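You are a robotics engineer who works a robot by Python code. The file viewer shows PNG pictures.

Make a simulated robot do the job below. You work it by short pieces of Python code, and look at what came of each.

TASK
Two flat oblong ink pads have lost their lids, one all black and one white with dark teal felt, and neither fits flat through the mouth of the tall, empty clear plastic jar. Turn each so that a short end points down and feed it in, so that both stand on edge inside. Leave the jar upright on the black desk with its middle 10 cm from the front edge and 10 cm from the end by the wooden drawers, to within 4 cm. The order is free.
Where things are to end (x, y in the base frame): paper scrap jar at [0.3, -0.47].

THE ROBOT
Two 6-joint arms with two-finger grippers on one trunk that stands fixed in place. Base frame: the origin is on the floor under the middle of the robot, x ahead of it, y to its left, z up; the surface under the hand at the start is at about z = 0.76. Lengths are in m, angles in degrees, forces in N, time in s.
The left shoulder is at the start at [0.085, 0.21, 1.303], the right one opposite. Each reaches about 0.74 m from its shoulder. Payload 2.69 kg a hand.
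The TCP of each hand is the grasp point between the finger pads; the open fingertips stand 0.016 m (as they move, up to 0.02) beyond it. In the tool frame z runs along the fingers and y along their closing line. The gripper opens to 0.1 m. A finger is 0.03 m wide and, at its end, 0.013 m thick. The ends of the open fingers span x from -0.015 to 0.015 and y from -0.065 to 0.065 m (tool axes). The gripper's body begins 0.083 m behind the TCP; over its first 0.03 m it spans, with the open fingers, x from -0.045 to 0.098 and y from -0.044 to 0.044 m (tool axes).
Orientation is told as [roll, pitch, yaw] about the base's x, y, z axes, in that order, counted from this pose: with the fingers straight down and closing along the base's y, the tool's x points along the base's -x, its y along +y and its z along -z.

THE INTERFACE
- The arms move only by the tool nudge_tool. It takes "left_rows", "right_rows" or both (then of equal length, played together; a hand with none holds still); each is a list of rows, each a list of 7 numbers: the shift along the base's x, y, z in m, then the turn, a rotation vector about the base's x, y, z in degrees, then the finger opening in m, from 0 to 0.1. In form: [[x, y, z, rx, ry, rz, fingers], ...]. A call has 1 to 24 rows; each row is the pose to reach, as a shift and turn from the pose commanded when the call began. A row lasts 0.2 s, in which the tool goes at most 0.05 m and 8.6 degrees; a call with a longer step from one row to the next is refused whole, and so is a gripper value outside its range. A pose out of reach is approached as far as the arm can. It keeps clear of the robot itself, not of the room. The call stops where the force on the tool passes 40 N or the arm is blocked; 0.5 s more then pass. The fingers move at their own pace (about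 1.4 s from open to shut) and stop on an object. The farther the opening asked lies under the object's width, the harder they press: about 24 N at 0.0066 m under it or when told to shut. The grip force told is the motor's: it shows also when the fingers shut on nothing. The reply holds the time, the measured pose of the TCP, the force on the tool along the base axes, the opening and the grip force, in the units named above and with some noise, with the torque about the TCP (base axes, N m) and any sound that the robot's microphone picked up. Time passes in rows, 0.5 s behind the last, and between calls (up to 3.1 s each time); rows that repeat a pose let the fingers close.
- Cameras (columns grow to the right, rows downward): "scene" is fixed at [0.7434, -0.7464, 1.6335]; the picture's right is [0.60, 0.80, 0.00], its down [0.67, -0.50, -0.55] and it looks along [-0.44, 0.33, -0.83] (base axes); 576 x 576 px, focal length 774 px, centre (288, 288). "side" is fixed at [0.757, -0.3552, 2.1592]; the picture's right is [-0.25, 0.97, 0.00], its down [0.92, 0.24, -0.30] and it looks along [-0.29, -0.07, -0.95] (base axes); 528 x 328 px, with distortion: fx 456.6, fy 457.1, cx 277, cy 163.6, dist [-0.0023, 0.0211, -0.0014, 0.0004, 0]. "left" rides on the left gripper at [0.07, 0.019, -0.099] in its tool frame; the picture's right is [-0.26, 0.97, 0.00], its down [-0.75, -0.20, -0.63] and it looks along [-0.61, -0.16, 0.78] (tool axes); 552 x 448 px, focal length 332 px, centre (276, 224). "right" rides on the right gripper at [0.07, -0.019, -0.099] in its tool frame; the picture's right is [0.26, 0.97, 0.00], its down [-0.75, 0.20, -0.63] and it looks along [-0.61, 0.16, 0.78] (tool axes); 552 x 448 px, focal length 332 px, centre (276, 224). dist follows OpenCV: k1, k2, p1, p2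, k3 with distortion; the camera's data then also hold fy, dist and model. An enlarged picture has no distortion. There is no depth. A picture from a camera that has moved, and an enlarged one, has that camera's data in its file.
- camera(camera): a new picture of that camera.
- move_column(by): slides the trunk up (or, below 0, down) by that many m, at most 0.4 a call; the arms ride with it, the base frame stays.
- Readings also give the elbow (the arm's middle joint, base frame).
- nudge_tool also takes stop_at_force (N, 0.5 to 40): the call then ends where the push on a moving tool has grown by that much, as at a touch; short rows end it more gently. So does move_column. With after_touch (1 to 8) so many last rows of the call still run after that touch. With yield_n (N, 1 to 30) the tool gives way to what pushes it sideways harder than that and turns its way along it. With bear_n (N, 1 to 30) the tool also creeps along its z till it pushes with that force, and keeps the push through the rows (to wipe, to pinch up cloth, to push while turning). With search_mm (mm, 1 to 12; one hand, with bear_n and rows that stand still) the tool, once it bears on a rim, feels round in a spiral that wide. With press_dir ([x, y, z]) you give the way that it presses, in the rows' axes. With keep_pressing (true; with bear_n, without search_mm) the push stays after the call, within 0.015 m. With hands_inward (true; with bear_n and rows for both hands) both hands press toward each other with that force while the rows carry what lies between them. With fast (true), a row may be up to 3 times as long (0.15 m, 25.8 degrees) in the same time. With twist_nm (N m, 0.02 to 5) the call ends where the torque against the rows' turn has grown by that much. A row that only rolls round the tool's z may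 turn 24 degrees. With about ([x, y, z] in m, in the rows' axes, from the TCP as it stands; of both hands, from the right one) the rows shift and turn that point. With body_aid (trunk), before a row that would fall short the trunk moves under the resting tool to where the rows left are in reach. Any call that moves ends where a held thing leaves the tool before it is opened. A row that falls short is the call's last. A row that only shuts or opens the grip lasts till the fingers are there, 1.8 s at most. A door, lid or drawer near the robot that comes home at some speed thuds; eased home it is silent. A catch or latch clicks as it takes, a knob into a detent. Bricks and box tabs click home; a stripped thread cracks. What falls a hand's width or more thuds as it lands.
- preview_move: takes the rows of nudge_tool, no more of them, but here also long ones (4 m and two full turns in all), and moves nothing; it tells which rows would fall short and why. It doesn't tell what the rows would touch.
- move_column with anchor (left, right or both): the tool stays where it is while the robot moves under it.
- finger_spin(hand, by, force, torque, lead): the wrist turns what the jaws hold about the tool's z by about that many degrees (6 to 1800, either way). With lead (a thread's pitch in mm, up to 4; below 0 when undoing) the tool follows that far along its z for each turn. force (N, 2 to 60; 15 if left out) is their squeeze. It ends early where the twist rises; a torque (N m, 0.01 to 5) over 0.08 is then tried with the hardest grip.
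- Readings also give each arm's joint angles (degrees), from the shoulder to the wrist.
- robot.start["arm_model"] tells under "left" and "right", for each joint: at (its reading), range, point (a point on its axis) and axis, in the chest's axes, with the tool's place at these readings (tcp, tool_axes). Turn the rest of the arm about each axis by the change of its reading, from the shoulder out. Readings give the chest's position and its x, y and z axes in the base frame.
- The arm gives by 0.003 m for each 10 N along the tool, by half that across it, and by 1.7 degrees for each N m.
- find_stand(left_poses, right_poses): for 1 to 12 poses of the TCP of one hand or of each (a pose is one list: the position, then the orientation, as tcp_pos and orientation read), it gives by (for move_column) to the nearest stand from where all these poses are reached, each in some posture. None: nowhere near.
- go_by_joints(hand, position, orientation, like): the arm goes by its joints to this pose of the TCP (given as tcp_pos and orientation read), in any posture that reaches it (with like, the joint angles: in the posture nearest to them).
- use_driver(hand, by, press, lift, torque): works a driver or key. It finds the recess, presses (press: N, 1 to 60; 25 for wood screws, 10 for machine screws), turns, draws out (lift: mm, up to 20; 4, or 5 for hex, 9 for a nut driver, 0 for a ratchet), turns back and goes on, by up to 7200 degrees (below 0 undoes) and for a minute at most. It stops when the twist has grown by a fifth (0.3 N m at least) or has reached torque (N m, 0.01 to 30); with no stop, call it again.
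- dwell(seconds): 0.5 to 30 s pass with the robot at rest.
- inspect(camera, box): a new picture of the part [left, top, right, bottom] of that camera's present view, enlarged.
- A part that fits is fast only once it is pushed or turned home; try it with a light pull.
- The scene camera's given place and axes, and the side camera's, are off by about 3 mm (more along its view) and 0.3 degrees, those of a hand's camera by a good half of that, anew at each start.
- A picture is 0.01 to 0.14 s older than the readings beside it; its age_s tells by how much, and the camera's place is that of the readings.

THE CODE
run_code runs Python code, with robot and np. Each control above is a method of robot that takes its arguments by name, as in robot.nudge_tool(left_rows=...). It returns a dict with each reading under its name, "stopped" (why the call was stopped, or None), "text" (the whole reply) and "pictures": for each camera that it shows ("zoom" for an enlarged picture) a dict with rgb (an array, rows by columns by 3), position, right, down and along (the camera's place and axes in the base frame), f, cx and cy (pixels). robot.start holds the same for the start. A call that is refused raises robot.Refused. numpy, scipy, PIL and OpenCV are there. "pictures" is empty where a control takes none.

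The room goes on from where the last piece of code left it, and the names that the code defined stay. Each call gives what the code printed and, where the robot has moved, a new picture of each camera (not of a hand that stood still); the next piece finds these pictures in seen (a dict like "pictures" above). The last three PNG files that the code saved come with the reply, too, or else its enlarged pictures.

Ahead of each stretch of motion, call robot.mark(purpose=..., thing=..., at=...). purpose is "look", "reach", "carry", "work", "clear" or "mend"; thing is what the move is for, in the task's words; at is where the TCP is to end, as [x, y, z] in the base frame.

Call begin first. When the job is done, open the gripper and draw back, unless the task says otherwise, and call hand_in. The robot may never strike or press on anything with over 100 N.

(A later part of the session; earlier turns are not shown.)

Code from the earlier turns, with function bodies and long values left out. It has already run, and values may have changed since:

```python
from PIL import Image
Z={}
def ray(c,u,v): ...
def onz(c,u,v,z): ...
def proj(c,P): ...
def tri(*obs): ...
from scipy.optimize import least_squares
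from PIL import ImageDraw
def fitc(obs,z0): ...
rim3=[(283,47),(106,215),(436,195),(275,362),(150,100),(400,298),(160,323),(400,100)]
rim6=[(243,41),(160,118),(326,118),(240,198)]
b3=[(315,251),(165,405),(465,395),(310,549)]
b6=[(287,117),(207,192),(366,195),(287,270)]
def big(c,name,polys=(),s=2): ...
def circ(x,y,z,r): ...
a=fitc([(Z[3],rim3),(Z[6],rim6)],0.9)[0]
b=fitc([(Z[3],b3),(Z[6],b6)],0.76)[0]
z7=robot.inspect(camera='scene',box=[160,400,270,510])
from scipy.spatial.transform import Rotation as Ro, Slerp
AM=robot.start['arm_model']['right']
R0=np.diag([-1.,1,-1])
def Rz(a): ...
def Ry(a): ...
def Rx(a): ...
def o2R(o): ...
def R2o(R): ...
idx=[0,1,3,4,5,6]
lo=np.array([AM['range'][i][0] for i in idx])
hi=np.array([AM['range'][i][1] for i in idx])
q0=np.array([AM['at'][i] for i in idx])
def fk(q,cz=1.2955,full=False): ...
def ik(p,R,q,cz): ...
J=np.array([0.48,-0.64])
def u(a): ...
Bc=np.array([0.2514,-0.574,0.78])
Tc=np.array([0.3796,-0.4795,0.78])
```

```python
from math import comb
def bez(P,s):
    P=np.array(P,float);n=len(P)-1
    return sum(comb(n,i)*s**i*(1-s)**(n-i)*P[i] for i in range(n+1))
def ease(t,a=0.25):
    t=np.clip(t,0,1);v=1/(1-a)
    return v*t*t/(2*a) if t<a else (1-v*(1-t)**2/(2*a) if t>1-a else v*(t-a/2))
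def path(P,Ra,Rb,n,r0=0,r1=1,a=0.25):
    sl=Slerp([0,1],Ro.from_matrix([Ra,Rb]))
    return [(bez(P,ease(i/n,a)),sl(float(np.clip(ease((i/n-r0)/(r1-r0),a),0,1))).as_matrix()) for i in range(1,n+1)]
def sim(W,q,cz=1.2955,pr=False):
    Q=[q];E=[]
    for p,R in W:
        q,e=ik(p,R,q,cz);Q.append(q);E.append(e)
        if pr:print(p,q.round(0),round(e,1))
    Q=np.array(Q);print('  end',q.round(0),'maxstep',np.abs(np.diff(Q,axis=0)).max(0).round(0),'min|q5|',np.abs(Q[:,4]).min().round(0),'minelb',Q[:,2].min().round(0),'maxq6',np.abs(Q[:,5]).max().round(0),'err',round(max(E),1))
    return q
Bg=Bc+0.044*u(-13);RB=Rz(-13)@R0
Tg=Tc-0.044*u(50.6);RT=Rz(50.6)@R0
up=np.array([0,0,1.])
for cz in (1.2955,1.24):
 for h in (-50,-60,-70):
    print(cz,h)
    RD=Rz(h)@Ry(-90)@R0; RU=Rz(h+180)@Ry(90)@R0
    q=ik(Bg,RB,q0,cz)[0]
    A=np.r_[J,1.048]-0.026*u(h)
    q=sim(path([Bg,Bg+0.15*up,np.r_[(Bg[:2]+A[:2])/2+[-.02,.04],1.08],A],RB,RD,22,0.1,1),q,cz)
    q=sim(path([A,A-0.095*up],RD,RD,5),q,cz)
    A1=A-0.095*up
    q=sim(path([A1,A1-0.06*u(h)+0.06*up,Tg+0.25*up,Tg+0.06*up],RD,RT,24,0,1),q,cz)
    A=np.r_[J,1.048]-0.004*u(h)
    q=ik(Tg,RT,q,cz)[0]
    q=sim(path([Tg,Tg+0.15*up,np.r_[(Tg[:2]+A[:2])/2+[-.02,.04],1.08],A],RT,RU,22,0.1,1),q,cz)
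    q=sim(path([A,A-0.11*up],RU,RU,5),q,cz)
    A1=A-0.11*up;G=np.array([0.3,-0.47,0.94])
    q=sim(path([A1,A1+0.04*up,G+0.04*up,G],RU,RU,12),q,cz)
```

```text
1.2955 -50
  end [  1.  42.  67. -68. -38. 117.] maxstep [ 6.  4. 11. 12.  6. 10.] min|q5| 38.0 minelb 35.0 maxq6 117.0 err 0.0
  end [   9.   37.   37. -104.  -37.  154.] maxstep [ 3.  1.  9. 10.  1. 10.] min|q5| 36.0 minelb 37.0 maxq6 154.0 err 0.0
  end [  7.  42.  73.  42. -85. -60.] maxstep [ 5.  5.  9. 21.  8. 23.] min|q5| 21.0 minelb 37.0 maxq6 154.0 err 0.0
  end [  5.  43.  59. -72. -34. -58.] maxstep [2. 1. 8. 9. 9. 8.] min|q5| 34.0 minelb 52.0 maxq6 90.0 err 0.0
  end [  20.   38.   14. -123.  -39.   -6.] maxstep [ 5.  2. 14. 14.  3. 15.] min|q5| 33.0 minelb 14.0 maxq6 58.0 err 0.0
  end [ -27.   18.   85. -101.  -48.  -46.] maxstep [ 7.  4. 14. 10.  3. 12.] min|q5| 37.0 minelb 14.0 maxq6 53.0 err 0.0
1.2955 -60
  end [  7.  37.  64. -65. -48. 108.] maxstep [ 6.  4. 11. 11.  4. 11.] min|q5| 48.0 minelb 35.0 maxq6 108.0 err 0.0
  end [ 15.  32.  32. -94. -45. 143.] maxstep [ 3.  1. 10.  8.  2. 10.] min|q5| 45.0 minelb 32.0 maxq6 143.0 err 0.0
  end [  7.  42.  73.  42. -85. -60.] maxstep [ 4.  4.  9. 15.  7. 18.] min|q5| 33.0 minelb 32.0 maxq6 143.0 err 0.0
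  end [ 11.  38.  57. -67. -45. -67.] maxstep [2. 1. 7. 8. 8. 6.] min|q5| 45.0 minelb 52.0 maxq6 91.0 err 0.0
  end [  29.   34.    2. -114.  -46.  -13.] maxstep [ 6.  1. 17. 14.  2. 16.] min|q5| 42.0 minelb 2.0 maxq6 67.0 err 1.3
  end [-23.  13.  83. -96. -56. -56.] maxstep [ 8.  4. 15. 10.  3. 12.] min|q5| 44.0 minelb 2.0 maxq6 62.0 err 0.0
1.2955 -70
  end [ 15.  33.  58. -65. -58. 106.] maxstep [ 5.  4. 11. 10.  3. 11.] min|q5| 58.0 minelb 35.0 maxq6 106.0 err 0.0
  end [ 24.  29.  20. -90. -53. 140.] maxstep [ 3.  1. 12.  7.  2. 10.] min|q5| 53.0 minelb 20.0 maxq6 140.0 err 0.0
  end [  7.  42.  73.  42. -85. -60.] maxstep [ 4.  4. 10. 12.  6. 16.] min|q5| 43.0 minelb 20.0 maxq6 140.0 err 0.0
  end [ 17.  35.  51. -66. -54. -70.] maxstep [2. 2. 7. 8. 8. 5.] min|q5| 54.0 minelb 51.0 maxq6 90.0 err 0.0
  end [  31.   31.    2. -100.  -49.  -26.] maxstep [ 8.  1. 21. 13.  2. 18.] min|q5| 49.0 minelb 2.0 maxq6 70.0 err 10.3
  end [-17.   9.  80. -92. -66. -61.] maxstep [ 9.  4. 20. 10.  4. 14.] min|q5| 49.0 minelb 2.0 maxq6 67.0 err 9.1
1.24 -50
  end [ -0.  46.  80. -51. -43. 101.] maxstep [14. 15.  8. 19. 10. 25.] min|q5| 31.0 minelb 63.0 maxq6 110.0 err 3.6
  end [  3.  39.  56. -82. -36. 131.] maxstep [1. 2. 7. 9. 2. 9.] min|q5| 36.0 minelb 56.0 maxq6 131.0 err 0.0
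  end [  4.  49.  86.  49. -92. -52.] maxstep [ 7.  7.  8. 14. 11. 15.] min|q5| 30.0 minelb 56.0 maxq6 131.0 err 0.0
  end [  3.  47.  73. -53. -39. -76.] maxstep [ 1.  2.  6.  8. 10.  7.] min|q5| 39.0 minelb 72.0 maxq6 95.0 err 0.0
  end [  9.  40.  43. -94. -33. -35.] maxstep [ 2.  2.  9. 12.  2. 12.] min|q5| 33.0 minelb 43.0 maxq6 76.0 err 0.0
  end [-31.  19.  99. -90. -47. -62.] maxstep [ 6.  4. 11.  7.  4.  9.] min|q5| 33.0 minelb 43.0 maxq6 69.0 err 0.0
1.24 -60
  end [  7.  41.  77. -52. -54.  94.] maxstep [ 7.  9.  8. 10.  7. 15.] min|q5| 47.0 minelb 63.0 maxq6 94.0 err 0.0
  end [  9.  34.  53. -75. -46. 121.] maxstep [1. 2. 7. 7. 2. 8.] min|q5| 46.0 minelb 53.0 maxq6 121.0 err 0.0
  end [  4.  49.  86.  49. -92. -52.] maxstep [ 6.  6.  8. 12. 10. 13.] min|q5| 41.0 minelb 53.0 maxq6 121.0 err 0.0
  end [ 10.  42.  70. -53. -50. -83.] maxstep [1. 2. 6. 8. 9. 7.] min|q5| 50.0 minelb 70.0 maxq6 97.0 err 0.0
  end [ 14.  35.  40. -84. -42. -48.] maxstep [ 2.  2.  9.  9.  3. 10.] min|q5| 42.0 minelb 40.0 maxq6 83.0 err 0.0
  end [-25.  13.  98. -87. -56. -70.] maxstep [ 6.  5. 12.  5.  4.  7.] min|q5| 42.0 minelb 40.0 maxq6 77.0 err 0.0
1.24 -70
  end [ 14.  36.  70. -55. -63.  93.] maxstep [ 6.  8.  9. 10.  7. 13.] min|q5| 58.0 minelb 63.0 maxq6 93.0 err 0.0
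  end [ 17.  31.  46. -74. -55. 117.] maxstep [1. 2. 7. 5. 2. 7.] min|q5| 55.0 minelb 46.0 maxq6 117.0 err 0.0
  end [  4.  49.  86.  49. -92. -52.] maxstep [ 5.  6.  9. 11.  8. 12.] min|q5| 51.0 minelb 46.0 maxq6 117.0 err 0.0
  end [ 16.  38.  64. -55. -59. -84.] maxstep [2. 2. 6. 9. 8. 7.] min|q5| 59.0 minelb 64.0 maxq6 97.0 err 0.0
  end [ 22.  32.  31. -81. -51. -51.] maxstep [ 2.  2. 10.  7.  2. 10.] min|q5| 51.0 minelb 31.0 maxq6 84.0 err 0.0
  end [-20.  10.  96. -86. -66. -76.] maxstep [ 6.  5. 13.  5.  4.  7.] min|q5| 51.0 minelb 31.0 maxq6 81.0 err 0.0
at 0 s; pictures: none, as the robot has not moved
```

```python
np.set_printoptions(precision=4,suppress=True,linewidth=150)
S={}
def show(r):
    print('stopped:',r['stopped'])
    print('\n'.join(l for l in r['text'].split('\n') if not l.startswith('left_') and not l.startswith('chest axes')))
def sync(r):
    S['p']=np.array(r['right_tcp_pos']);S['R']=o2R(r['right_orientation'])
def rows_of(W,g):
    g=np.broadcast_to(g,(len(W),))
    return [[*map(float,p-S['p']),*map(float,Ro.from_matrix(R@S['R'].T).as_rotvec(degrees=True)),float(gi)] for (p,R),gi in zip(W,g)]
def steps(W):
    W=[(S['p'],S['R'])]+list(W)
    return max(np.linalg.norm(a[0]-b[0]) for a,b in zip(W,W[1:])),max(np.degrees(Ro.from_matrix(a[1]@b[1].T).magnitude()) for a,b in zip(W,W[1:]))
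def go(W,g,**k):
    r=robot.nudge_tool(right_rows=rows_of(W,g),**k)
    if r['stopped']:sync(r)
    else:S['p'],S['R']=W[-1][0].copy(),W[-1][1].copy()
    S['r']=r;show(r);print('aim',S['p'],'err',np.array(r['right_tcp_pos'])-S['p'],Ro.from_matrix(o2R(r['right_orientation'])@S['R'].T).as_rotvec(degrees=True))
    return r
A=np.r_[Bg[:2],0.825]
robot.mark(purpose='reach',thing='black ink pad',at=[float(Bg[0]),float(Bg[1]),0.78])
r=robot.move_column(by=-0.05);show(r);sync(r)
W=path([S['p'],np.r_[A[:2],0.90],A],S['R'],RB,9)
print(steps(W))
r=go(W,np.linspace(0.1,0.086,9))
```

```text
stopped: None
clock: 1.2
right_tcp_pos: [0.3213, -0.4013, 0.9347]
right_orientation: [0.0, 0.0, -0.2]
right_wrist_force: [-0.2, -0.1, 1.0]
right_wrist_torque: [0.02, -0.01, 0.06]
right_gripper_width: 0.0998
right_gripper_force: 0.1
right_joint angles: [-3.3, 55.0, 0.0, 127.7, 59.3, -107.8, 30.9]
right_elbow: [0.0825, -0.4493, 1.0793]
trunk travel left (down, up): [-0.804, 0.136]
chest position: [-0.0018, -0.0006, 1.2458]
(np.float64(0.04468929437337239), np.float64(1.8962962962962968))
stopped: None
clock: 3.5
right_tcp_pos: [0.2919, -0.5835, 0.8223]
right_orientation: [0.1, 0.0, -12.6]
right_wrist_force: [-0.4, -0.1, 0.1]
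right_wrist_torque: [0.01, -0.01, 0.04]
right_gripper_width: 0.0863
right_gripper_force: 0.0
right_joint angles: [-2.0, 56.2, 0.0, 74.3, 57.7, -79.5, -1.2]
right_elbow: [0.089, -0.4526, 1.0863]
right joints allow a turn about the tool's z of: [170.0, -170.0]
trunk travel left (down, up): [-0.804, 0.136]
chest position: [-0.0014, -0.0006, 1.2458]
aim [ 0.2943 -0.5839  0.825 ] err [-0.0024  0.0004 -0.0027] [ 0.0975 -0.0222  0.4   ]
at 4 s; pictures: scene, right, left, side
```

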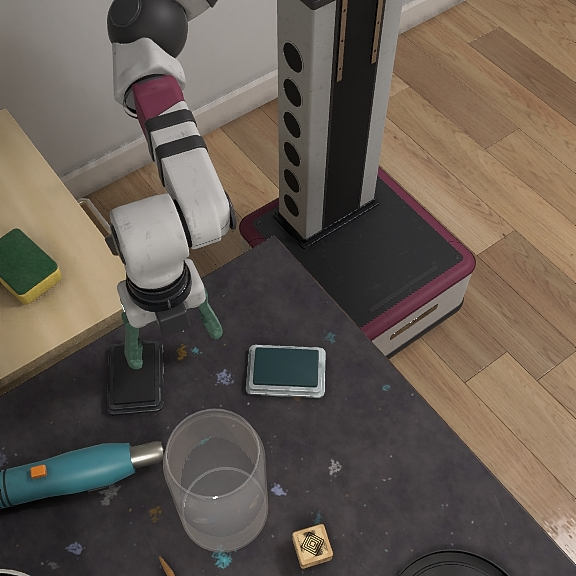

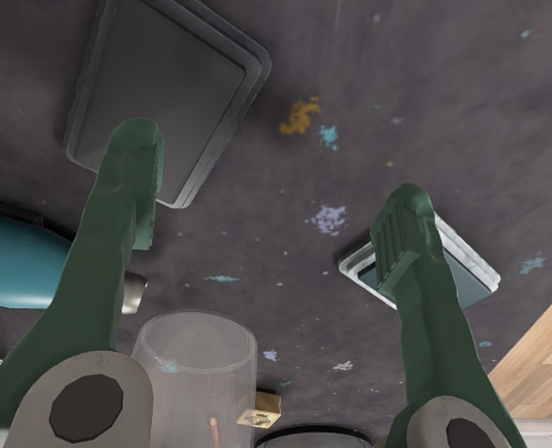

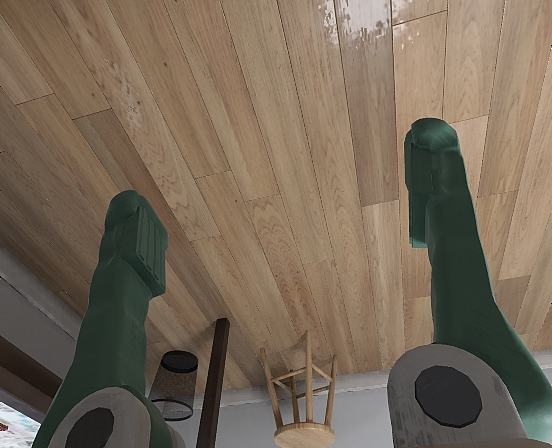

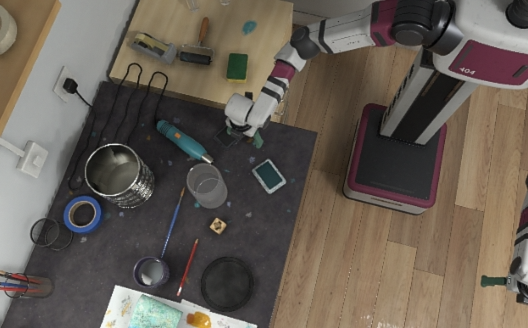

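```python
H1=seen['right'];SC1=seen['scene']
H1b=robot.camera(camera='right');show(H1b);H1b=H1b['pictures']['right']
Z[11]=robot.inspect(camera='scene',box=[85,325,185,425])['pictures']['zoom'];big(Z[11],'a.png')
Z[12]=robot.inspect(camera='right',box=[40,0,310,220])['pictures']['zoom'];big(Z[12],'b.png')
big(H1b,'c.png')
print(H1['position'],H1b['position'])
```

```text
stopped: None
taken
[ 0.2212 -0.5875  0.9206] [ 0.2212 -0.5875  0.9206]
at 4 s; pictures: a.png, b.png, c.png
```

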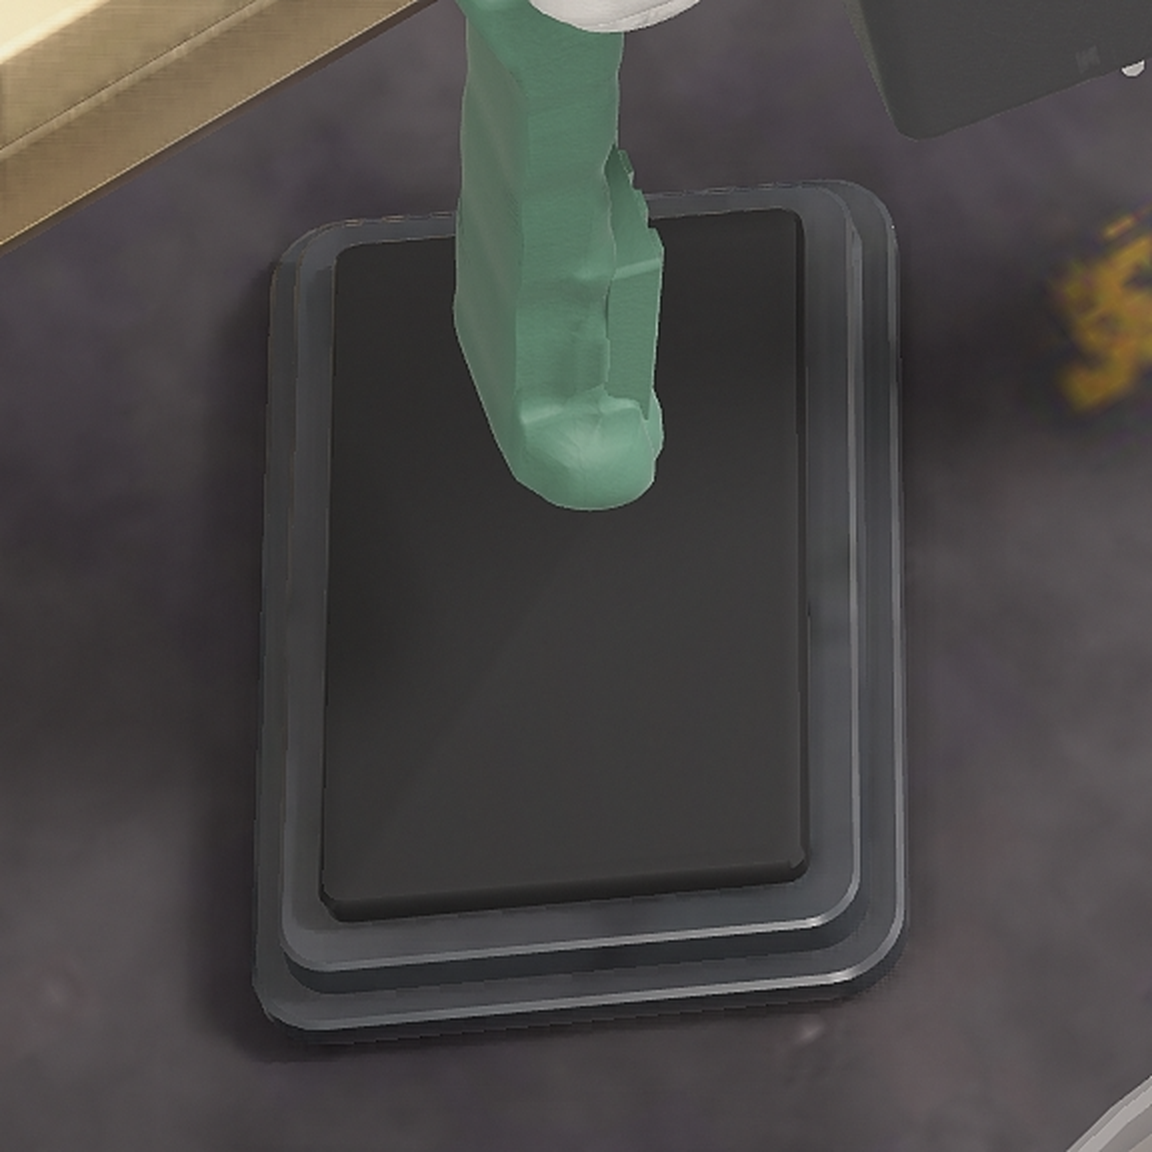

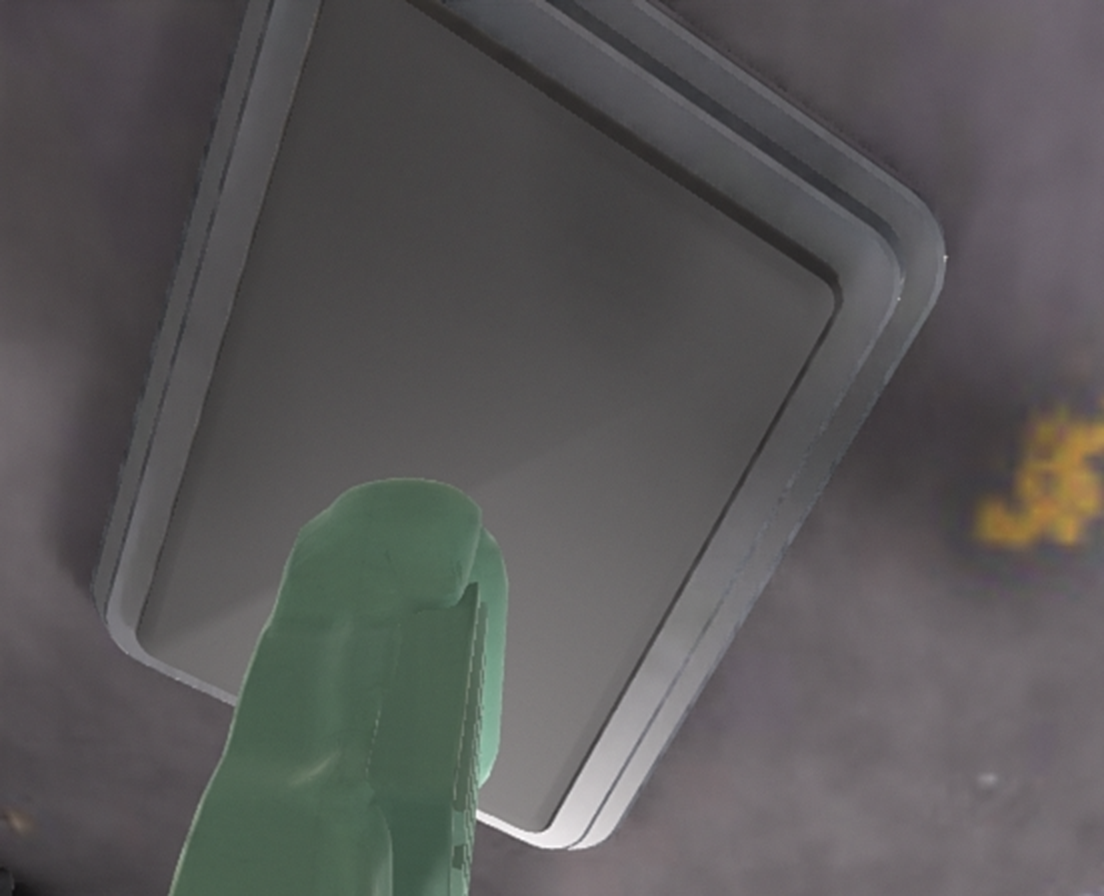

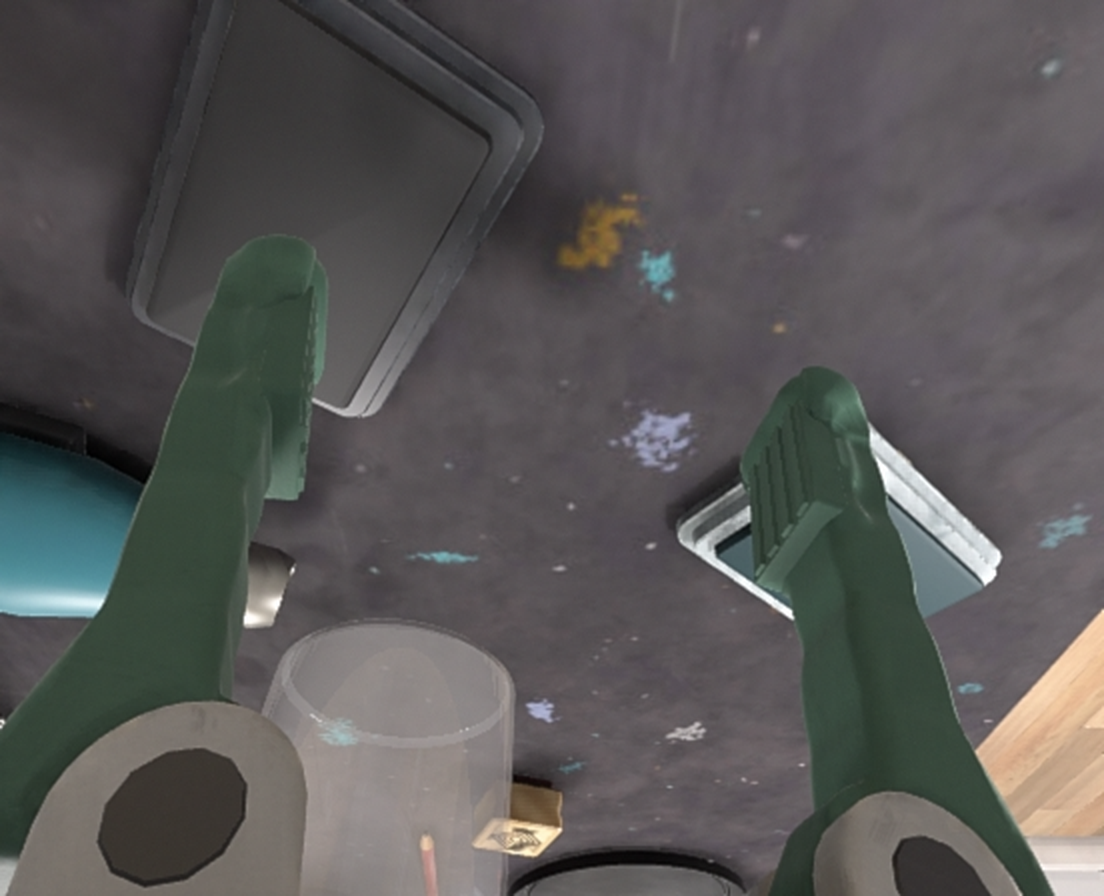

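```python
import cv2
def ortho(c,x0,y0,half,z,res=0.0004):
    g=np.arange(-half,half+1e-9,res);X,Y=np.meshgrid(x0+g,y0+g)
    q=proj(c,np.stack([X,Y,z+0*X],-1))-0.5
    return cv2.remap(np.ascontiguousarray(c['rgb']),q[...,0].astype('f4'),q[...,1].astype('f4'),cv2.INTER_CUBIC)
H0=robot.start['pictures']['right']
Z[13]=robot.inspect(camera='scene',box=[160,290,400,530])['pictures']['zoom']
Z[14]=robot.inspect(camera='side',box=[200,145,310,230])['pictures']['zoom']
spots={'dot':(325.5,273),'teal':(532,263.5),'lav':(329,219),'teal2':(222,279),'sm':(485,344),'wh':(343,366),'lav2':(270,355),'or':(300,117),'cy':(329,135),'d2':(280,284)}
use={'H0':['dot','teal','lav','teal2','sm','d2'],'sc':[k for k in spots if k!='teal2'],'sd':['teal','lav','teal2','sm','wh','lav2']}
cams={'H0':H0,'H1':H1b,'sc':Z[13],'sd':Z[14]}
OBS=[];tiles=[]
for k,(a,b) in spots.items():
    X=onz(H1b,a,b,0.76);OBS.append(('H1',k,np.array([a,b],float)))
    hs=0.005 if k in('dot','d2') else 0.011
    t=ortho(H1b,X[0],X[1],hs,0.76)
    for cn in use:
        if k not in use[cn]:continue
        im=ortho(cams[cn],X[0],X[1],hs+0.008,0.76)
        m=cv2.matchTemplate(cv2.GaussianBlur(im,(0,0),1.5),cv2.GaussianBlur(t,(0,0),1.5),cv2.TM_CCOEFF_NORMED);_,mv,_,ml=cv2.minMaxLoc(m)
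        d=(np.array(ml)-20)*0.0004
        print(k,X[:2],cn,d,round(mv,2))
        if mv>0.6:OBS.append((cn,k,proj(cams[cn],X+np.r_[d,0])))
```

```text
dot [ 0.3952 -0.5451] H0 [-0.0028 -0.0032] 0.99
dot [ 0.3952 -0.5451] sc [-0.0064  0.0008] 0.99
teal [ 0.3801 -0.4035] H0 [-0.0028 -0.0036] 0.76
teal [ 0.3801 -0.4035] sc [-0.006  -0.0024] 0.76
teal [ 0.3801 -0.4035] sd [-0.0048  0.0004] 0.76
lav [ 0.3465 -0.5495] H0 [-0.0028 -0.0028] 0.99
lav [ 0.3465 -0.5495] sc [-0.0052  0.0008] 0.99
lav [ 0.3465 -0.5495] sd [-0.0044  0.0028] 0.99
teal2 [ 0.4044 -0.6188] H0 [-0.0028 -0.0024] 0.99
teal2 [ 0.4044 -0.6188] sd [-0.0052  0.004 ] 0.98
sm [ 0.4815 -0.3914] H0 [-0.0036 -0.004 ] 0.8
sm [ 0.4815 -0.3914] sc [-0.008  -0.0028] 0.78
sm [ 0.4815 -0.3914] sd [-0.0072  0.0004] 0.8
wh [ 0.5246 -0.5108] sc [-0.008  -0.0004] 0.85
wh [ 0.5246 -0.5108] sd [-0.0076  0.0024] 0.98
lav2 [ 0.5072 -0.5813] sc [-0.008   0.0016] 0.94
lav2 [ 0.5072 -0.5813] sd [-0.0072  0.0036] 0.99
or [ 0.2832 -0.5729] sc [-0.0044  0.0012] 0.99
cy [ 0.292  -0.5572] sc [-0.0044  0.0012] 0.99
d2 [ 0.4082 -0.5768] H0 [-0.0032 -0.0028] 0.99
d2 [ 0.4082 -0.5768] sc [-0.0064  0.0012] 0.97
at 4 s; pictures: 018_zoom.png, 019_zoom.png
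```

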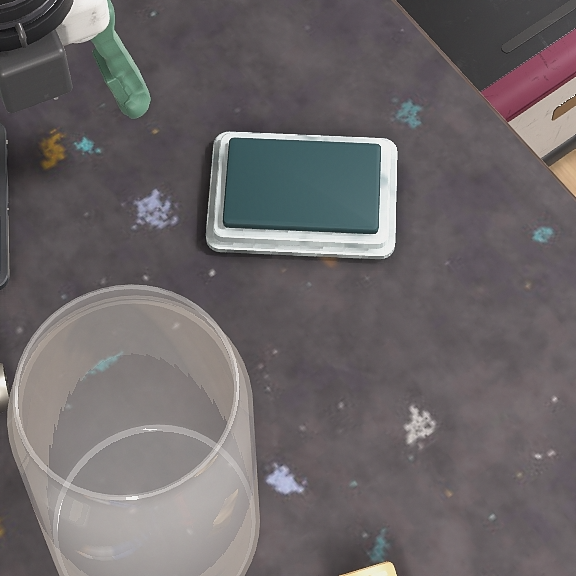

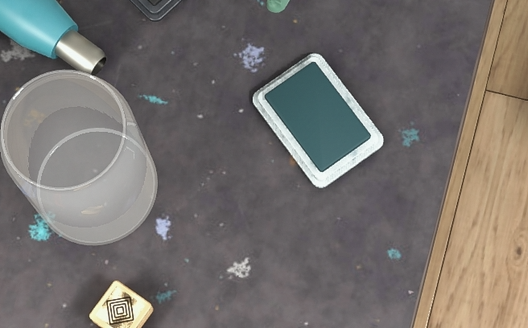

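```python
def corr(c,e):
    B=np.array([c['right'],c['down'],c['along']]).T
    B2=B@Ro.from_rotvec(e[3:]).as_matrix()
    d=dict(c);d['position']=np.array(c['position'])+B@e[:3];d['right'],d['down'],d['along']=B2.T;return d
kind={'H0':0,'H1':0,'sc':1,'sd':2}
sig=np.r_[[.0017,.0017,.0025],[np.radians(.17)]*3,[.003,.003,.005],[np.radians(.3)]*3,[.003,.003,.005],[np.radians(.3)]*3]
def BA(zprior=(0.76,0.005)):
    names=sorted({k for _,k,_ in OBS})
    X0=[next(onz(cams[c],*uv,0.76)[:2] for c,kk,uv in OBS if kk==k) for k in names]
    def res(p):
        e=p[:18]*sig;z=p[18];XY=p[19:].reshape(-1,2);r=list(p[:18])+[(z-zprior[0])/zprior[1]]
        cc={n:corr(cams[n],e[6*kind[n]:6*kind[n]+6]) for n in cams}
        for c,k,uv in OBS:
            r+=list((onz(cc[c],*uv,z)[:2]-XY[names.index(k)])/0.0005)
        return np.array(r)
    s=least_squares(res,np.r_[np.zeros(18),0.76,np.ravel(X0)],x_scale='jac')
    C=np.linalg.inv(s.jac.T@s.jac)
    print('z',s.x[18],'+-',np.sqrt(C[18,18]),'rms',np.std(s.fun[19:]),'norm',s.x[:18].round(1))
    return (s.x[:18]*sig).reshape(3,6),s.x[18],dict(zip(names,s.x[19:].reshape(-1,2)))
E,ZD,SP=BA()
hc=lambda c:corr(c,E[0]);sc=lambda c:corr(c,E[1]);sd=lambda c:corr(c,E[2])
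F=[]
for a,b in [((793,213),(833,292)),((794,856),(541,828)),((329,896),(143,640))]:
    x=tri((sc(Z[11]),a[0]/2,a[1]/2),(hc(Z[12]),b[0]/2,b[1]/2));print(x);F.append(x[0])
F=np.array(F);Bc=(F[0]+F[2])/2;d=F[1]-F[0];Ba=np.degrees(np.arctan2(d[1],d[0]));print(Bc,Ba)
def rrect(c,a,L,Wd,z,r=0.007):
    P=[]
    for k,(sx,sy) in enumerate([(1,1),(-1,1),(-1,-1),(1,-1)]):
        for t in np.linspace(0,90,6)+90*k:P.append(np.array([sx*(L/2-r),sy*(Wd/2-r),0])+r*u(t))
    P.append(P[0]);return np.array(P)@Rz(a).T+np.r_[c[:2],z]
pl=[rrect(Bc,Ba,.098,.068,ZD),rrect(Bc,Ba,.098,.068,ZD+.005),rrect(Bc,Ba,.080,.050,F[:,2].mean(),.002)]
big(sc(Z[11]),'a.png',pl);big(hc(Z[12]),'b.png',pl)
a=fitc([(sc(Z[3]),rim3),(sd(Z[6]),rim6)],0.9);b=fitc([(sc(Z[3]),b3),(sd(Z[6]),b6)],0.76);print(a,b)
big(hc(H1b),'c.png',[circ(*b[0])])
```

```text
z 0.7628918279868301 +- 0.0019716367055723494 rms 0.3411873793928098 norm [-0.2 -0.2  0.5 -0.7  0.6 -0.4 -0.3 -0.1 -0.6 -0.3  0.2 -0.5 -0.3  0.1  0.1  0.  -0.4 -0. ]
(array([ 0.2589, -0.5985,  0.7786]), array([0.0002, 0.0002]))
(array([ 0.3253, -0.6378,  0.7779]), array([0.0003, 0.0003]))
(array([ 0.3003, -0.6797,  0.7779]), array([0.0001, 0.0001]))
[ 0.2796 -0.6391  0.7782] -30.61177301872194
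(array([ 0.483 , -0.6417,  0.9369,  0.045 ]), np.float64(0.0006714772834712571)) (array([ 0.4835, -0.6413,  0.7655,  0.0489]), np.float64(0.0004914831204378758))
at 4 s; pictures: a.png, b.png, c.png
```

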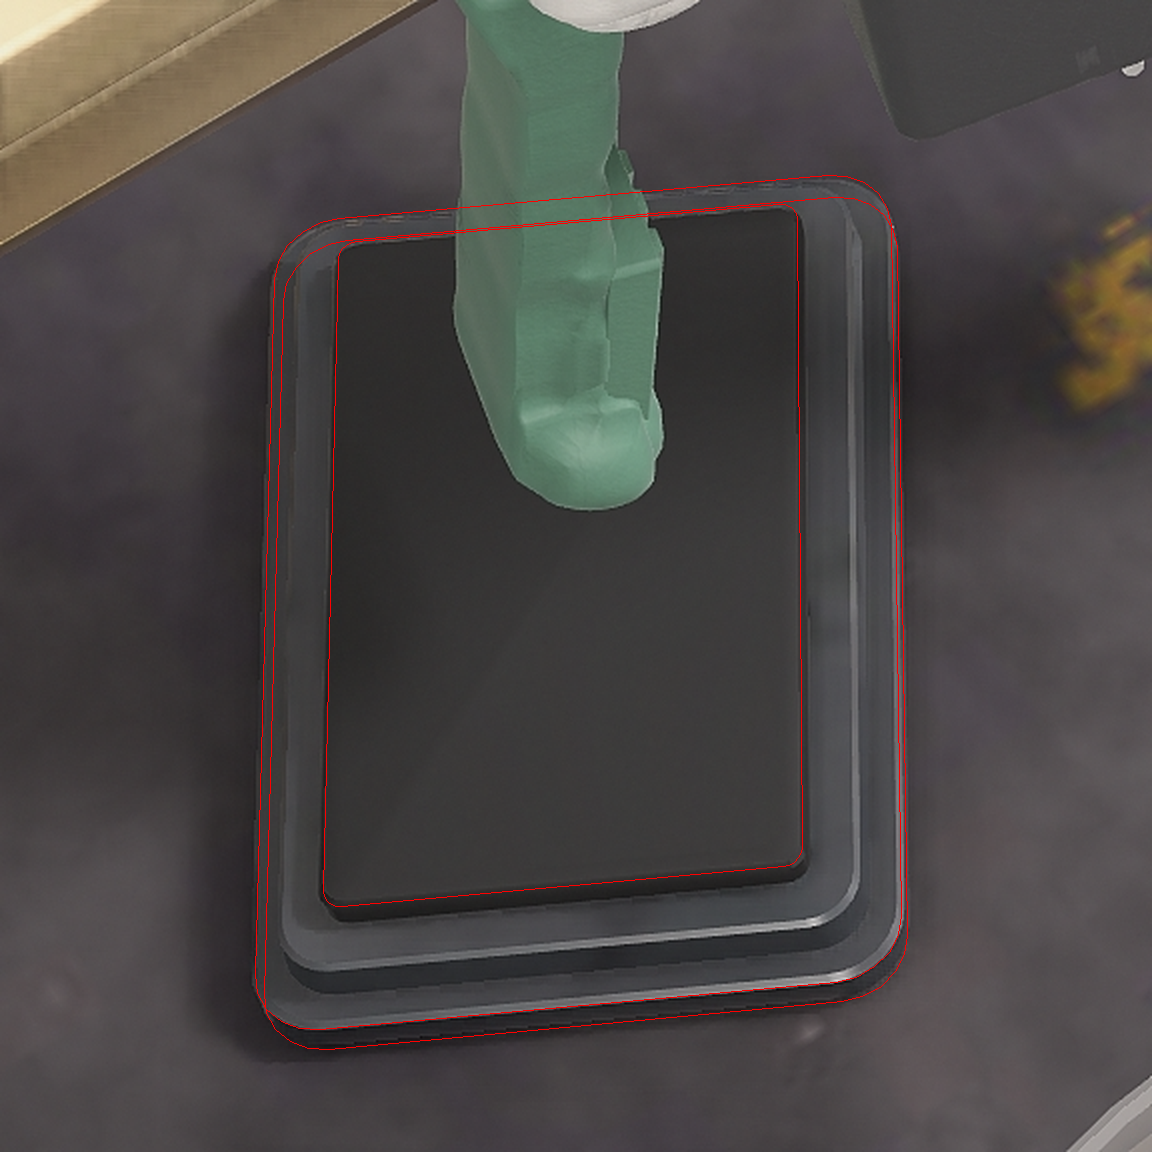

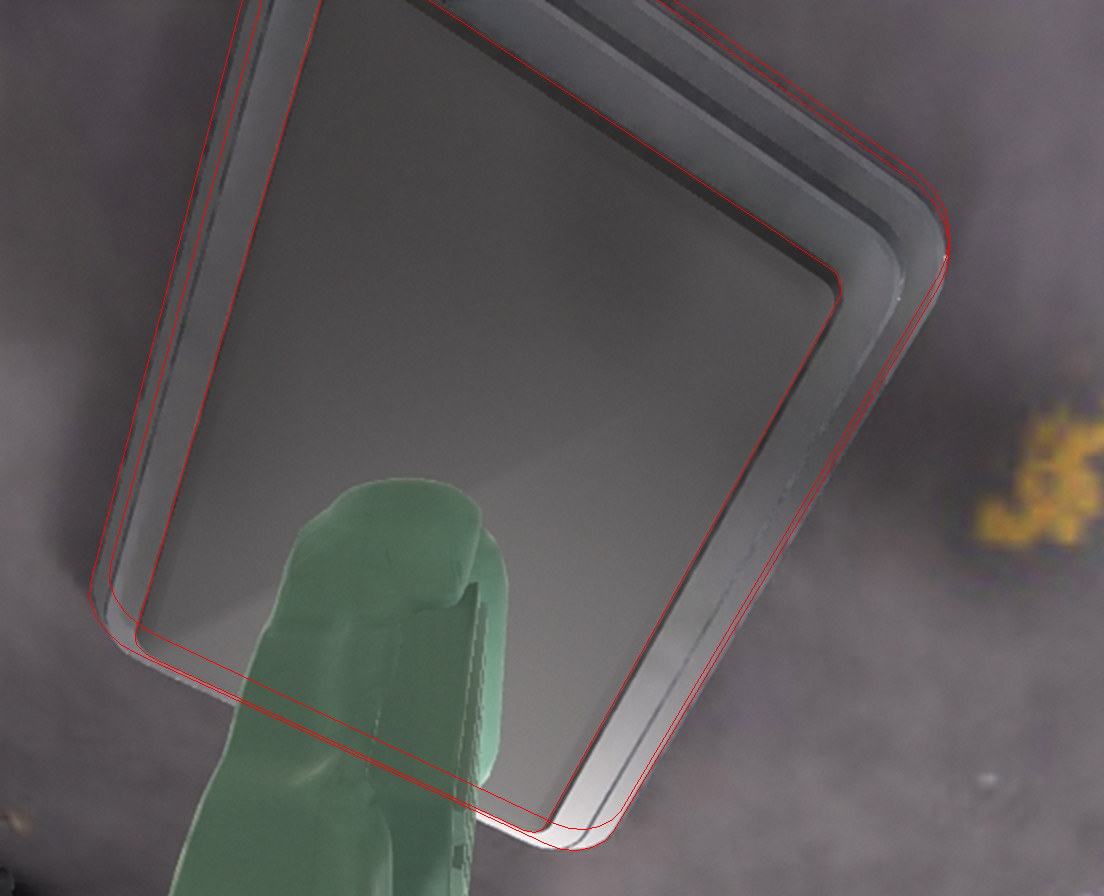

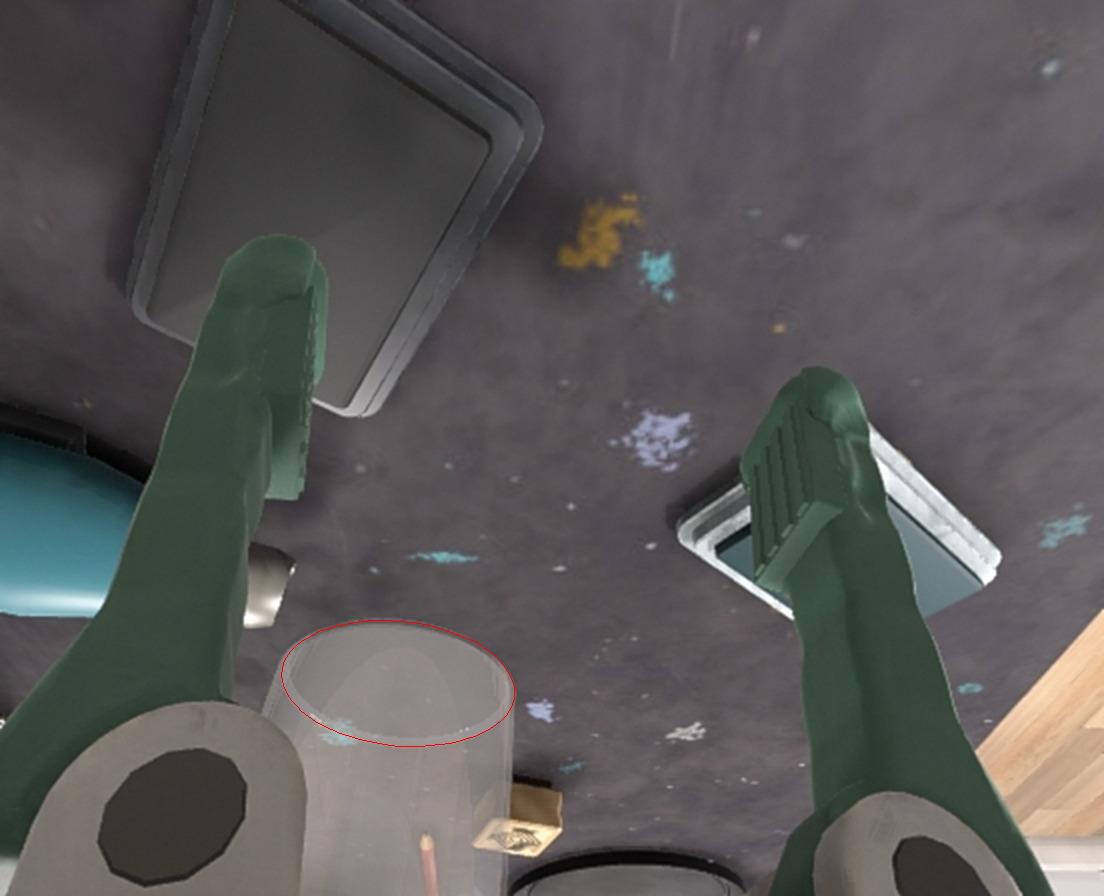

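```python
J=np.array([0.4833,-0.6415]);ZR=0.937
print('heat gun',[onz(sc(SC1),*p,0.785) for p in [(160,453),(130,457),(100,445),(50,455)]])
qn=np.array(S['r']['right_joint angles'])[idx]
h=-58
RD=Rz(h)@Ry(-90)@R0; RU=Rz(h+180)@Ry(90)@R0; RB=Rz(Ba)@R0
for cz,sg,RI in [(1.2458,-1,RU),(1.16,1,RD),(1.13,1,RD),(1.10,1,RD)]:
    Bg=np.r_[Bc[:2],0.783]+sg*0.042*u(Ba)
    q,e=ik(Bg,RB,qn,cz);print(cz,sg,q.round(0),e)
    A=np.r_[J,1.048]-0.026*u(h)
    q=sim(path([Bg,Bg+0.15*up,np.r_[(Bg[:2]+A[:2])/2+[-.0,.02],1.07],A],RB,RI,24,0.05,1,0.15),q,cz)
    q=sim(path([A,A-0.095*up],RI,RI,5),q,cz)
    A1=A-0.095*up
    q=sim(path([A1,A1-0.06*u(h)+0.03*up,Tg+0.2*up,Tg+0.04*up],RI,RT,24,0,1),q,cz)
    A=np.r_[J,1.048]-0.004*u(h)
    q=ik(Tg,RT,q,cz)[0]
    q=sim(path([Tg,Tg+0.15*up,np.r_[(Tg[:2]+A[:2])/2+[-.02,.04],1.08],A],RT,RU,22,0.1,1),q,cz)
    q=sim(path([A,A-0.11*up],RU,RU,5),q,cz)
    A1=A-0.11*up;G=np.array([0.3,-0.47,0.94])
    q=sim(path([A1,A1+0.04*up,G+0.04*up,G],RU,RU,12),q,cz)
```

```text
heat gun [array([ 0.3912, -0.6685,  0.785 ]), array([ 0.3748, -0.6988,  0.785 ]), array([ 0.3415, -0.7194,  0.785 ]), array([ 0.318 , -0.7717,  0.785 ])]
1.2458 -1 [ -3.  55.  59.  60. -71.   4.] 6.175824854860354e-13
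  end [  6.  41.  76. -53. -50. -83.] maxstep [ 2.  3.  6. 10.  8.  9.] min|q5| 50.0 minelb 59.0 maxq6 83.0 err 0.0
  end [  9.  35.  51. -79. -43. -55.] maxstep [1. 2. 7. 7. 2. 8.] min|q5| 43.0 minelb 51.0 maxq6 83.0 err 0.0
  end [  6.  46.  81.  46. -89. -56.] maxstep [1. 2. 6. 8. 7. 6.] min|q5| 43.0 minelb 51.0 maxq6 88.0 err 0.0
  end [  9.  43.  69. -54. -47. -80.] maxstep [1. 2. 6. 8. 9. 7.] min|q5| 47.0 minelb 69.0 maxq6 96.0 err 0.0
  end [ 15.  36.  37. -89. -40. -42.] maxstep [ 2.  2.  9. 10.  2. 11.] min|q5| 40.0 minelb 37.0 maxq6 80.0 err 0.0
  end [-26.  14.  97. -88. -54. -67.] maxstep [ 6.  4. 12.  6.  4.  8.] min|q5| 40.0 minelb 37.0 maxq6 74.0 err 0.0
1.16 1 [ 30.  58.  23.  52. -78. -15.] 0.30161849055820356
  end [-66. 143. 100.  10. -69. 169.] maxstep [15. 13. 12. 10. 17. 19.] min|q5| 33.0 minelb 23.0 maxq6 169.0 err 21.2
  end [-66. 140. 103.   9. -58. 168.] maxstep [0. 1. 1. 0. 3. 0.] min|q5| 58.0 minelb 100.0 maxq6 169.0 err 82.6
  end [  3.  59.  96.  60. -96. -44.] maxstep [18. 19.  5. 16. 26. 32.] min|q5| 31.0 minelb 96.0 maxq6 168.0 err 81.4
  end [ 10.  51.  84. -36. -56. -97.] maxstep [ 4.  6.  5. 15. 10. 12.] min|q5| 56.0 minelb 84.0 maxq6 103.0 err 14.1
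  end [ 10.  41.  63. -61. -44. -74.] maxstep [1. 3. 6. 7. 3. 7.] min|q5| 44.0 minelb 63.0 maxq6 97.0 err 0.0
  end [-27.  17. 118. -73. -58. -92.] maxstep [ 6.  6. 11.  5.  5.  4.] min|q5| 44.0 minelb 63.0 maxq6 96.0 err 0.0
1.13 1 [ 19.  63.  44.  59. -86.  -4.] 4.664515397772049e-13
  end [  9.  53.  94. -31. -64.  78.] maxstep [16. 15. 10. 10. 18. 11.] min|q5| 37.0 minelb 44.0 maxq6 101.0 err 31.7
  end [  6.  43.  80. -49. -53.  92.] maxstep [1. 3. 4. 5. 3. 4.] min|q5| 53.0 minelb 80.0 maxq6 92.0 err 0.0
  end [  2.  65. 100.  66. -96. -41.] maxstep [18. 21.  6. 17. 28. 17.] min|q5| 39.0 minelb 80.0 maxq6 92.0 err 34.9
  end [  11.   54.   87.  -31.  -60. -101.] maxstep [ 5. 10.  5. 20. 10. 17.] min|q5| 60.0 minelb 87.0 maxq6 105.0 err 17.5
  end [  9.  43.  70. -53. -47. -82.] maxstep [1. 3. 5. 6. 3. 6.] min|q5| 47.0 minelb 70.0 maxq6 101.0 err 0.0
  end [ -26.   18.  125.  -67.  -62. -100.] maxstep [ 5.  6. 10.  5.  6.  3.] min|q5| 47.0 minelb 70.0 maxq6 103.0 err 0.0
1.1 1 [ 16.  67.  52.  64. -89.   1.] 5.765383814321964e-13
  end [ 10.  57.  97. -26. -68.  76.] maxstep [22. 20.  8. 16. 24. 11.] min|q5| 40.0 minelb 52.0 maxq6 99.0 err 39.7
  end [  6.  46.  85. -42. -56.  87.] maxstep [1. 3. 4. 5. 3. 3.] min|q5| 56.0 minelb 85.0 maxq6 87.0 err 0.0
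  end [  2.  72. 103.  72. -96. -38.] maxstep [15. 18.  6. 18. 24. 17.] min|q5| 46.0 minelb 85.0 maxq6 89.0 err 48.1
  end [  13.   57.   90.  -26.  -63. -104.] maxstep [ 7. 13.  7. 23. 10. 20.] min|q5| 63.0 minelb 90.0 maxq6 107.0 err 18.0
  end [  9.  46.  76. -46. -50. -88.] maxstep [1. 3. 5. 6. 3. 5.] min|q5| 50.0 minelb 76.0 maxq6 104.0 err 0.0
  end [ -24.   20.  131.  -62.  -67. -108.] maxstep [ 5.  7. 10.  5.  6.  4.] min|q5| 50.0 minelb 76.0 maxq6 110.0 err 0.0
at 4 s; pictures: none, as the robot has not moved
```

```python
sync(S['r'])
Bg=np.r_[Bc[:2],0.782]-0.042*u(Ba)
robot.mark(purpose='reach',thing='black ink pad',at=[float(x) for x in Bg])
W=path([S['p'],np.r_[Bg[:2],0.823],np.r_[Bg[:2],0.818],np.r_[Bg[:2],0.788]],S['R'],RB,7,0,0.7)
print(steps(W))
r=go(W,0.086)
sync(r)
W=[(np.r_[Bg[:2],z],RB) for z in np.arange(S['p'][2]-0.0015,0.7755,-0.0015)]
r=go(W,0.086,stop_at_force=2.5)
```

```text
(np.float64(0.02137964689260926), np.float64(4.901237638893266))
stopped: None
clock: 5.2
right_tcp_pos: [0.2454, -0.6189, 0.7885]
right_orientation: [-0.1, 0.0, -30.7]
right_wrist_force: [-0.2, 0.8, 0.4]
right_wrist_torque: [0.01, 0.02, -0.04]
right_gripper_width: 0.0863
right_gripper_force: 0.0
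right_joint angles: [-3.4, 55.7, 0.0, 61.4, 60.4, -71.4, 5.1]
right_elbow: [0.0815, -0.4488, 1.081]
right joints allow a turn about the tool's z of: [160.0, -170.0]
trunk travel left (down, up): [-0.804, 0.136]
chest position: [-0.0013, -0.0008, 1.2458]
aim [ 0.2435 -0.6177  0.788 ] err [ 0.0019 -0.0012  0.0005] [-0.086   0.051  -0.0882]
stopped: stopped in row 8 (right hand): the force on the tool changed by as much as was asked; the commanded pose now lies on the row's line, as far along as the tool got
clock: 7.5
right_tcp_pos: [0.2435, -0.6166, 0.7781]
right_orientation: [-0.2, 0.0, -30.7]
right_wrist_force: [0.0, 0.9, 0.5]
right_wrist_torque: [0.01, -0.03, 0.0]
right_gripper_width: 0.0863
right_gripper_force: 0.3
right_joint angles: [-2.4, 54.0, 0.0, 58.9, 59.0, -70.3, 3.7]
right_elbow: [0.0867, -0.448, 1.076]
right joints allow a turn about the tool's z of: [160.0, -170.0]
trunk travel left (down, up): [-0.804, 0.136]
chest position: [-0.0015, -0.0005, 1.2458]
stopped in row 8 (right hand): the force on the tool changed by as much as was asked; the commanded pose now lies on the row's line, as far along as the tool got
aim [ 0.2435 -0.6166  0.7781] err [0. 0. 0.] [0. 0. 0.]
at 7 s; pictures: scene, right, side
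```

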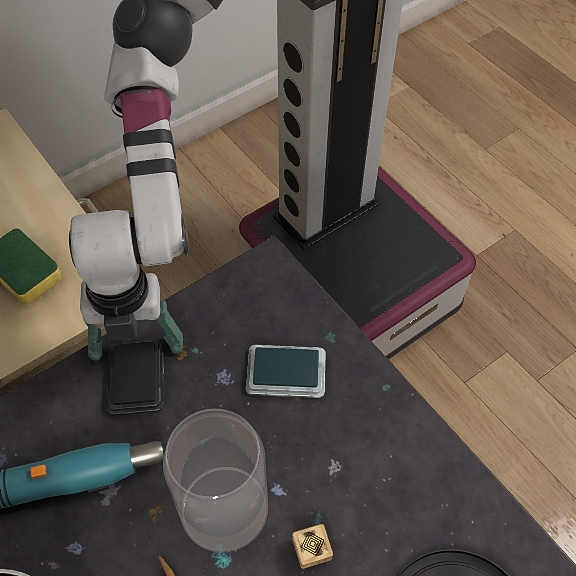

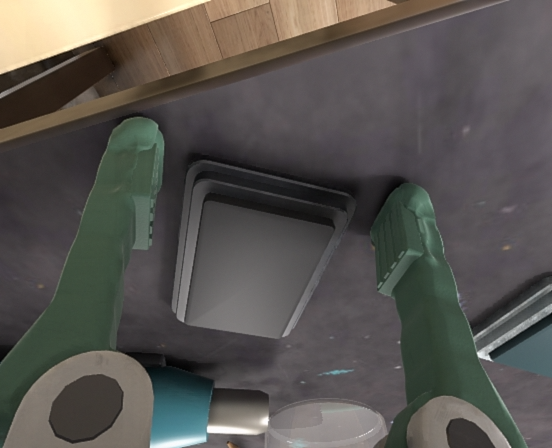

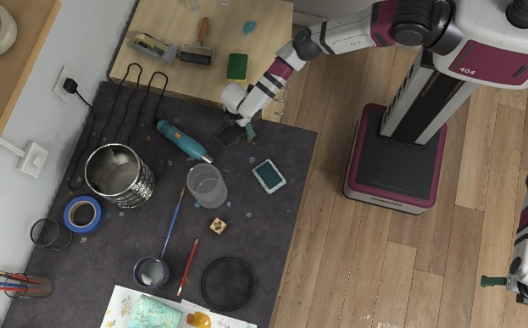

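```python
H2=seen['right'];cams['H2']=H2
E,ZD,SP=BA((0.7602,0.0006))
for k in ('teal2','d2','dot'):
    X=np.r_[SP[k],ZD];hs=0.005 if k!='teal2' else 0.011
    t=ortho(hc(H1b),X[0],X[1],hs,ZD);im=ortho(hc(H2),X[0],X[1],hs+0.008,ZD)
    m=cv2.matchTemplate(cv2.GaussianBlur(im,(0,0),1.5),cv2.GaussianBlur(t,(0,0),1.5),cv2.TM_CCOEFF_NORMED);_,mv,_,ml=cv2.minMaxLoc(m)
    d=(np.array(ml)-20)*0.0004;print(k,d,mv)
    if mv>0.8:OBS.append(('H2',k,proj(hc(H2),X+np.r_[d,0])))
E,ZD,SP=BA((0.7602,0.0006))
F=np.array([tri((sc(Z[11]),a[0]/2,a[1]/2),(hc(Z[12]),b[0]/2,b[1]/2))[0] for a,b in [((793,213),(833,292)),((794,856),(541,828)),((329,896),(143,640))]])
Bc=(F[0]+F[2])/2;print(F,Bc)
pl=[rrect(Bc,Ba,.098,.068,ZD),rrect(Bc,Ba,.098,.068,ZD+.005),rrect(Bc,Ba,.080,.050,F[:,2].mean(),.002)]
for sgn in(1,-1):pl.append(np.array([S['p']+S['R']@np.array([x,sgn*0.043,z]) for x,z in [(-.015,.018),(.015,.018),(.015,0),(-.015,0),(-.015,.018)]]))
Z[15]=robot.inspect(camera='scene',box=[75,310,195,425])['pictures']['zoom'];big(sc(Z[15]),'a.png',pl);big(hc(H2),'b.png',pl)
print('pad centre in tool',S['R'].T@(Bc-S['p']))
```

```text
Traceback (most recent call last):
  File "code14", line 3, in <module>
    E,ZD,SP=BA((0.7602,0.0006))
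            ~~^^^^^^^^^^^^^^^^^
  File "code11", line 17, in BA
    s=least_squares(res,np.r_[np.zeros(18),0.76,np.ravel(X0)],x_scale='jac')
  File "code11", line 13, in res
    cc={n:corr(cams[n],e[6*kind[n]:6*kind[n]+6]) for n in cams}
                           ~~~~^^^
KeyError: 'H2'
at 7 s; pictures: none, as the robot has not moved
```

```python
kind['H2']=0
E,ZD,SP=BA((0.7602,0.0006))
for k in ('teal2','d2'):
    X=np.r_[SP[k],ZD];hs=0.005 if k!='teal2' else 0.011
    t=ortho(hc(H1b),X[0],X[1],hs,ZD);im=ortho(hc(H2),X[0],X[1],hs+0.008,ZD)
    m=cv2.matchTemplate(cv2.GaussianBlur(im,(0,0),1.5),cv2.GaussianBlur(t,(0,0),1.5),cv2.TM_CCOEFF_NORMED);_,mv,_,ml=cv2.minMaxLoc(m)
    d=(np.array(ml)-20)*0.0004;print(k,d,mv)
    if mv>0.8:OBS.append(('H2',k,proj(hc(H2),X+np.r_[d,0])))
E,ZD,SP=BA((0.7602,0.0006))
F=np.array([tri((sc(Z[11]),a[0]/2,a[1]/2),(hc(Z[12]),b[0]/2,b[1]/2))[0] for a,b in [((793,213),(833,292)),((794,856),(541,828)),((329,896),(143,640))]])
Bc=(F[0]+F[2])/2;print(F,Bc)
pl=[rrect(Bc,Ba,.098,.068,ZD),rrect(Bc,Ba,.098,.068,ZD+.005),rrect(Bc,Ba,.080,.050,F[:,2].mean(),.002)]
for sgn in(1,-1):pl.append(np.array([S['p']+S['R']@np.array([x,sgn*0.043,z]) for x,z in [(-.015,.018),(.015,.018),(.015,0),(-.015,0),(-.015,.018)]]))
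Z[15]=robot.inspect(camera='scene',box=[75,310,195,425])['pictures']['zoom'];big(sc(Z[15]),'a.png',pl);big(hc(H2),'b.png',pl)
print('pad centre in tool',S['R'].T@(Bc-S['p']))
```

```text
z 0.7604338180138044 +- 0.0005778401063000622 rms 0.3272881418733849 norm [-0.4 -0.7  1.3 -0.6  0.7 -0.5 -0.2  0.1 -0.5 -0.6  0.2 -0.6 -0.3  0.1  0.2 -0.2 -0.5 -0.1]
teal2 [0.0024 0.0008] 0.9907898902893066
d2 [0.0024 0.0016] 0.8684906959533691
z 0.760383658399646 +- 0.0005762123059879526 rms 0.5578883894446545 norm [-2.   0.3  1.8 -0.2 -0.  -0.2 -0.4  0.5 -0.6 -0.9  0.1 -0.3 -0.5  0.2  0.5 -0.3 -0.9  0.1]
[[ 0.2617 -0.6017  0.776 ]
 [ 0.3281 -0.6411  0.7755]
 [ 0.303  -0.6829  0.7755]] [ 0.2823 -0.6423  0.7757]
pad centre in tool [-0.0465 -0.0023  0.0024]
at 7 s; pictures: a.png, b.png
```

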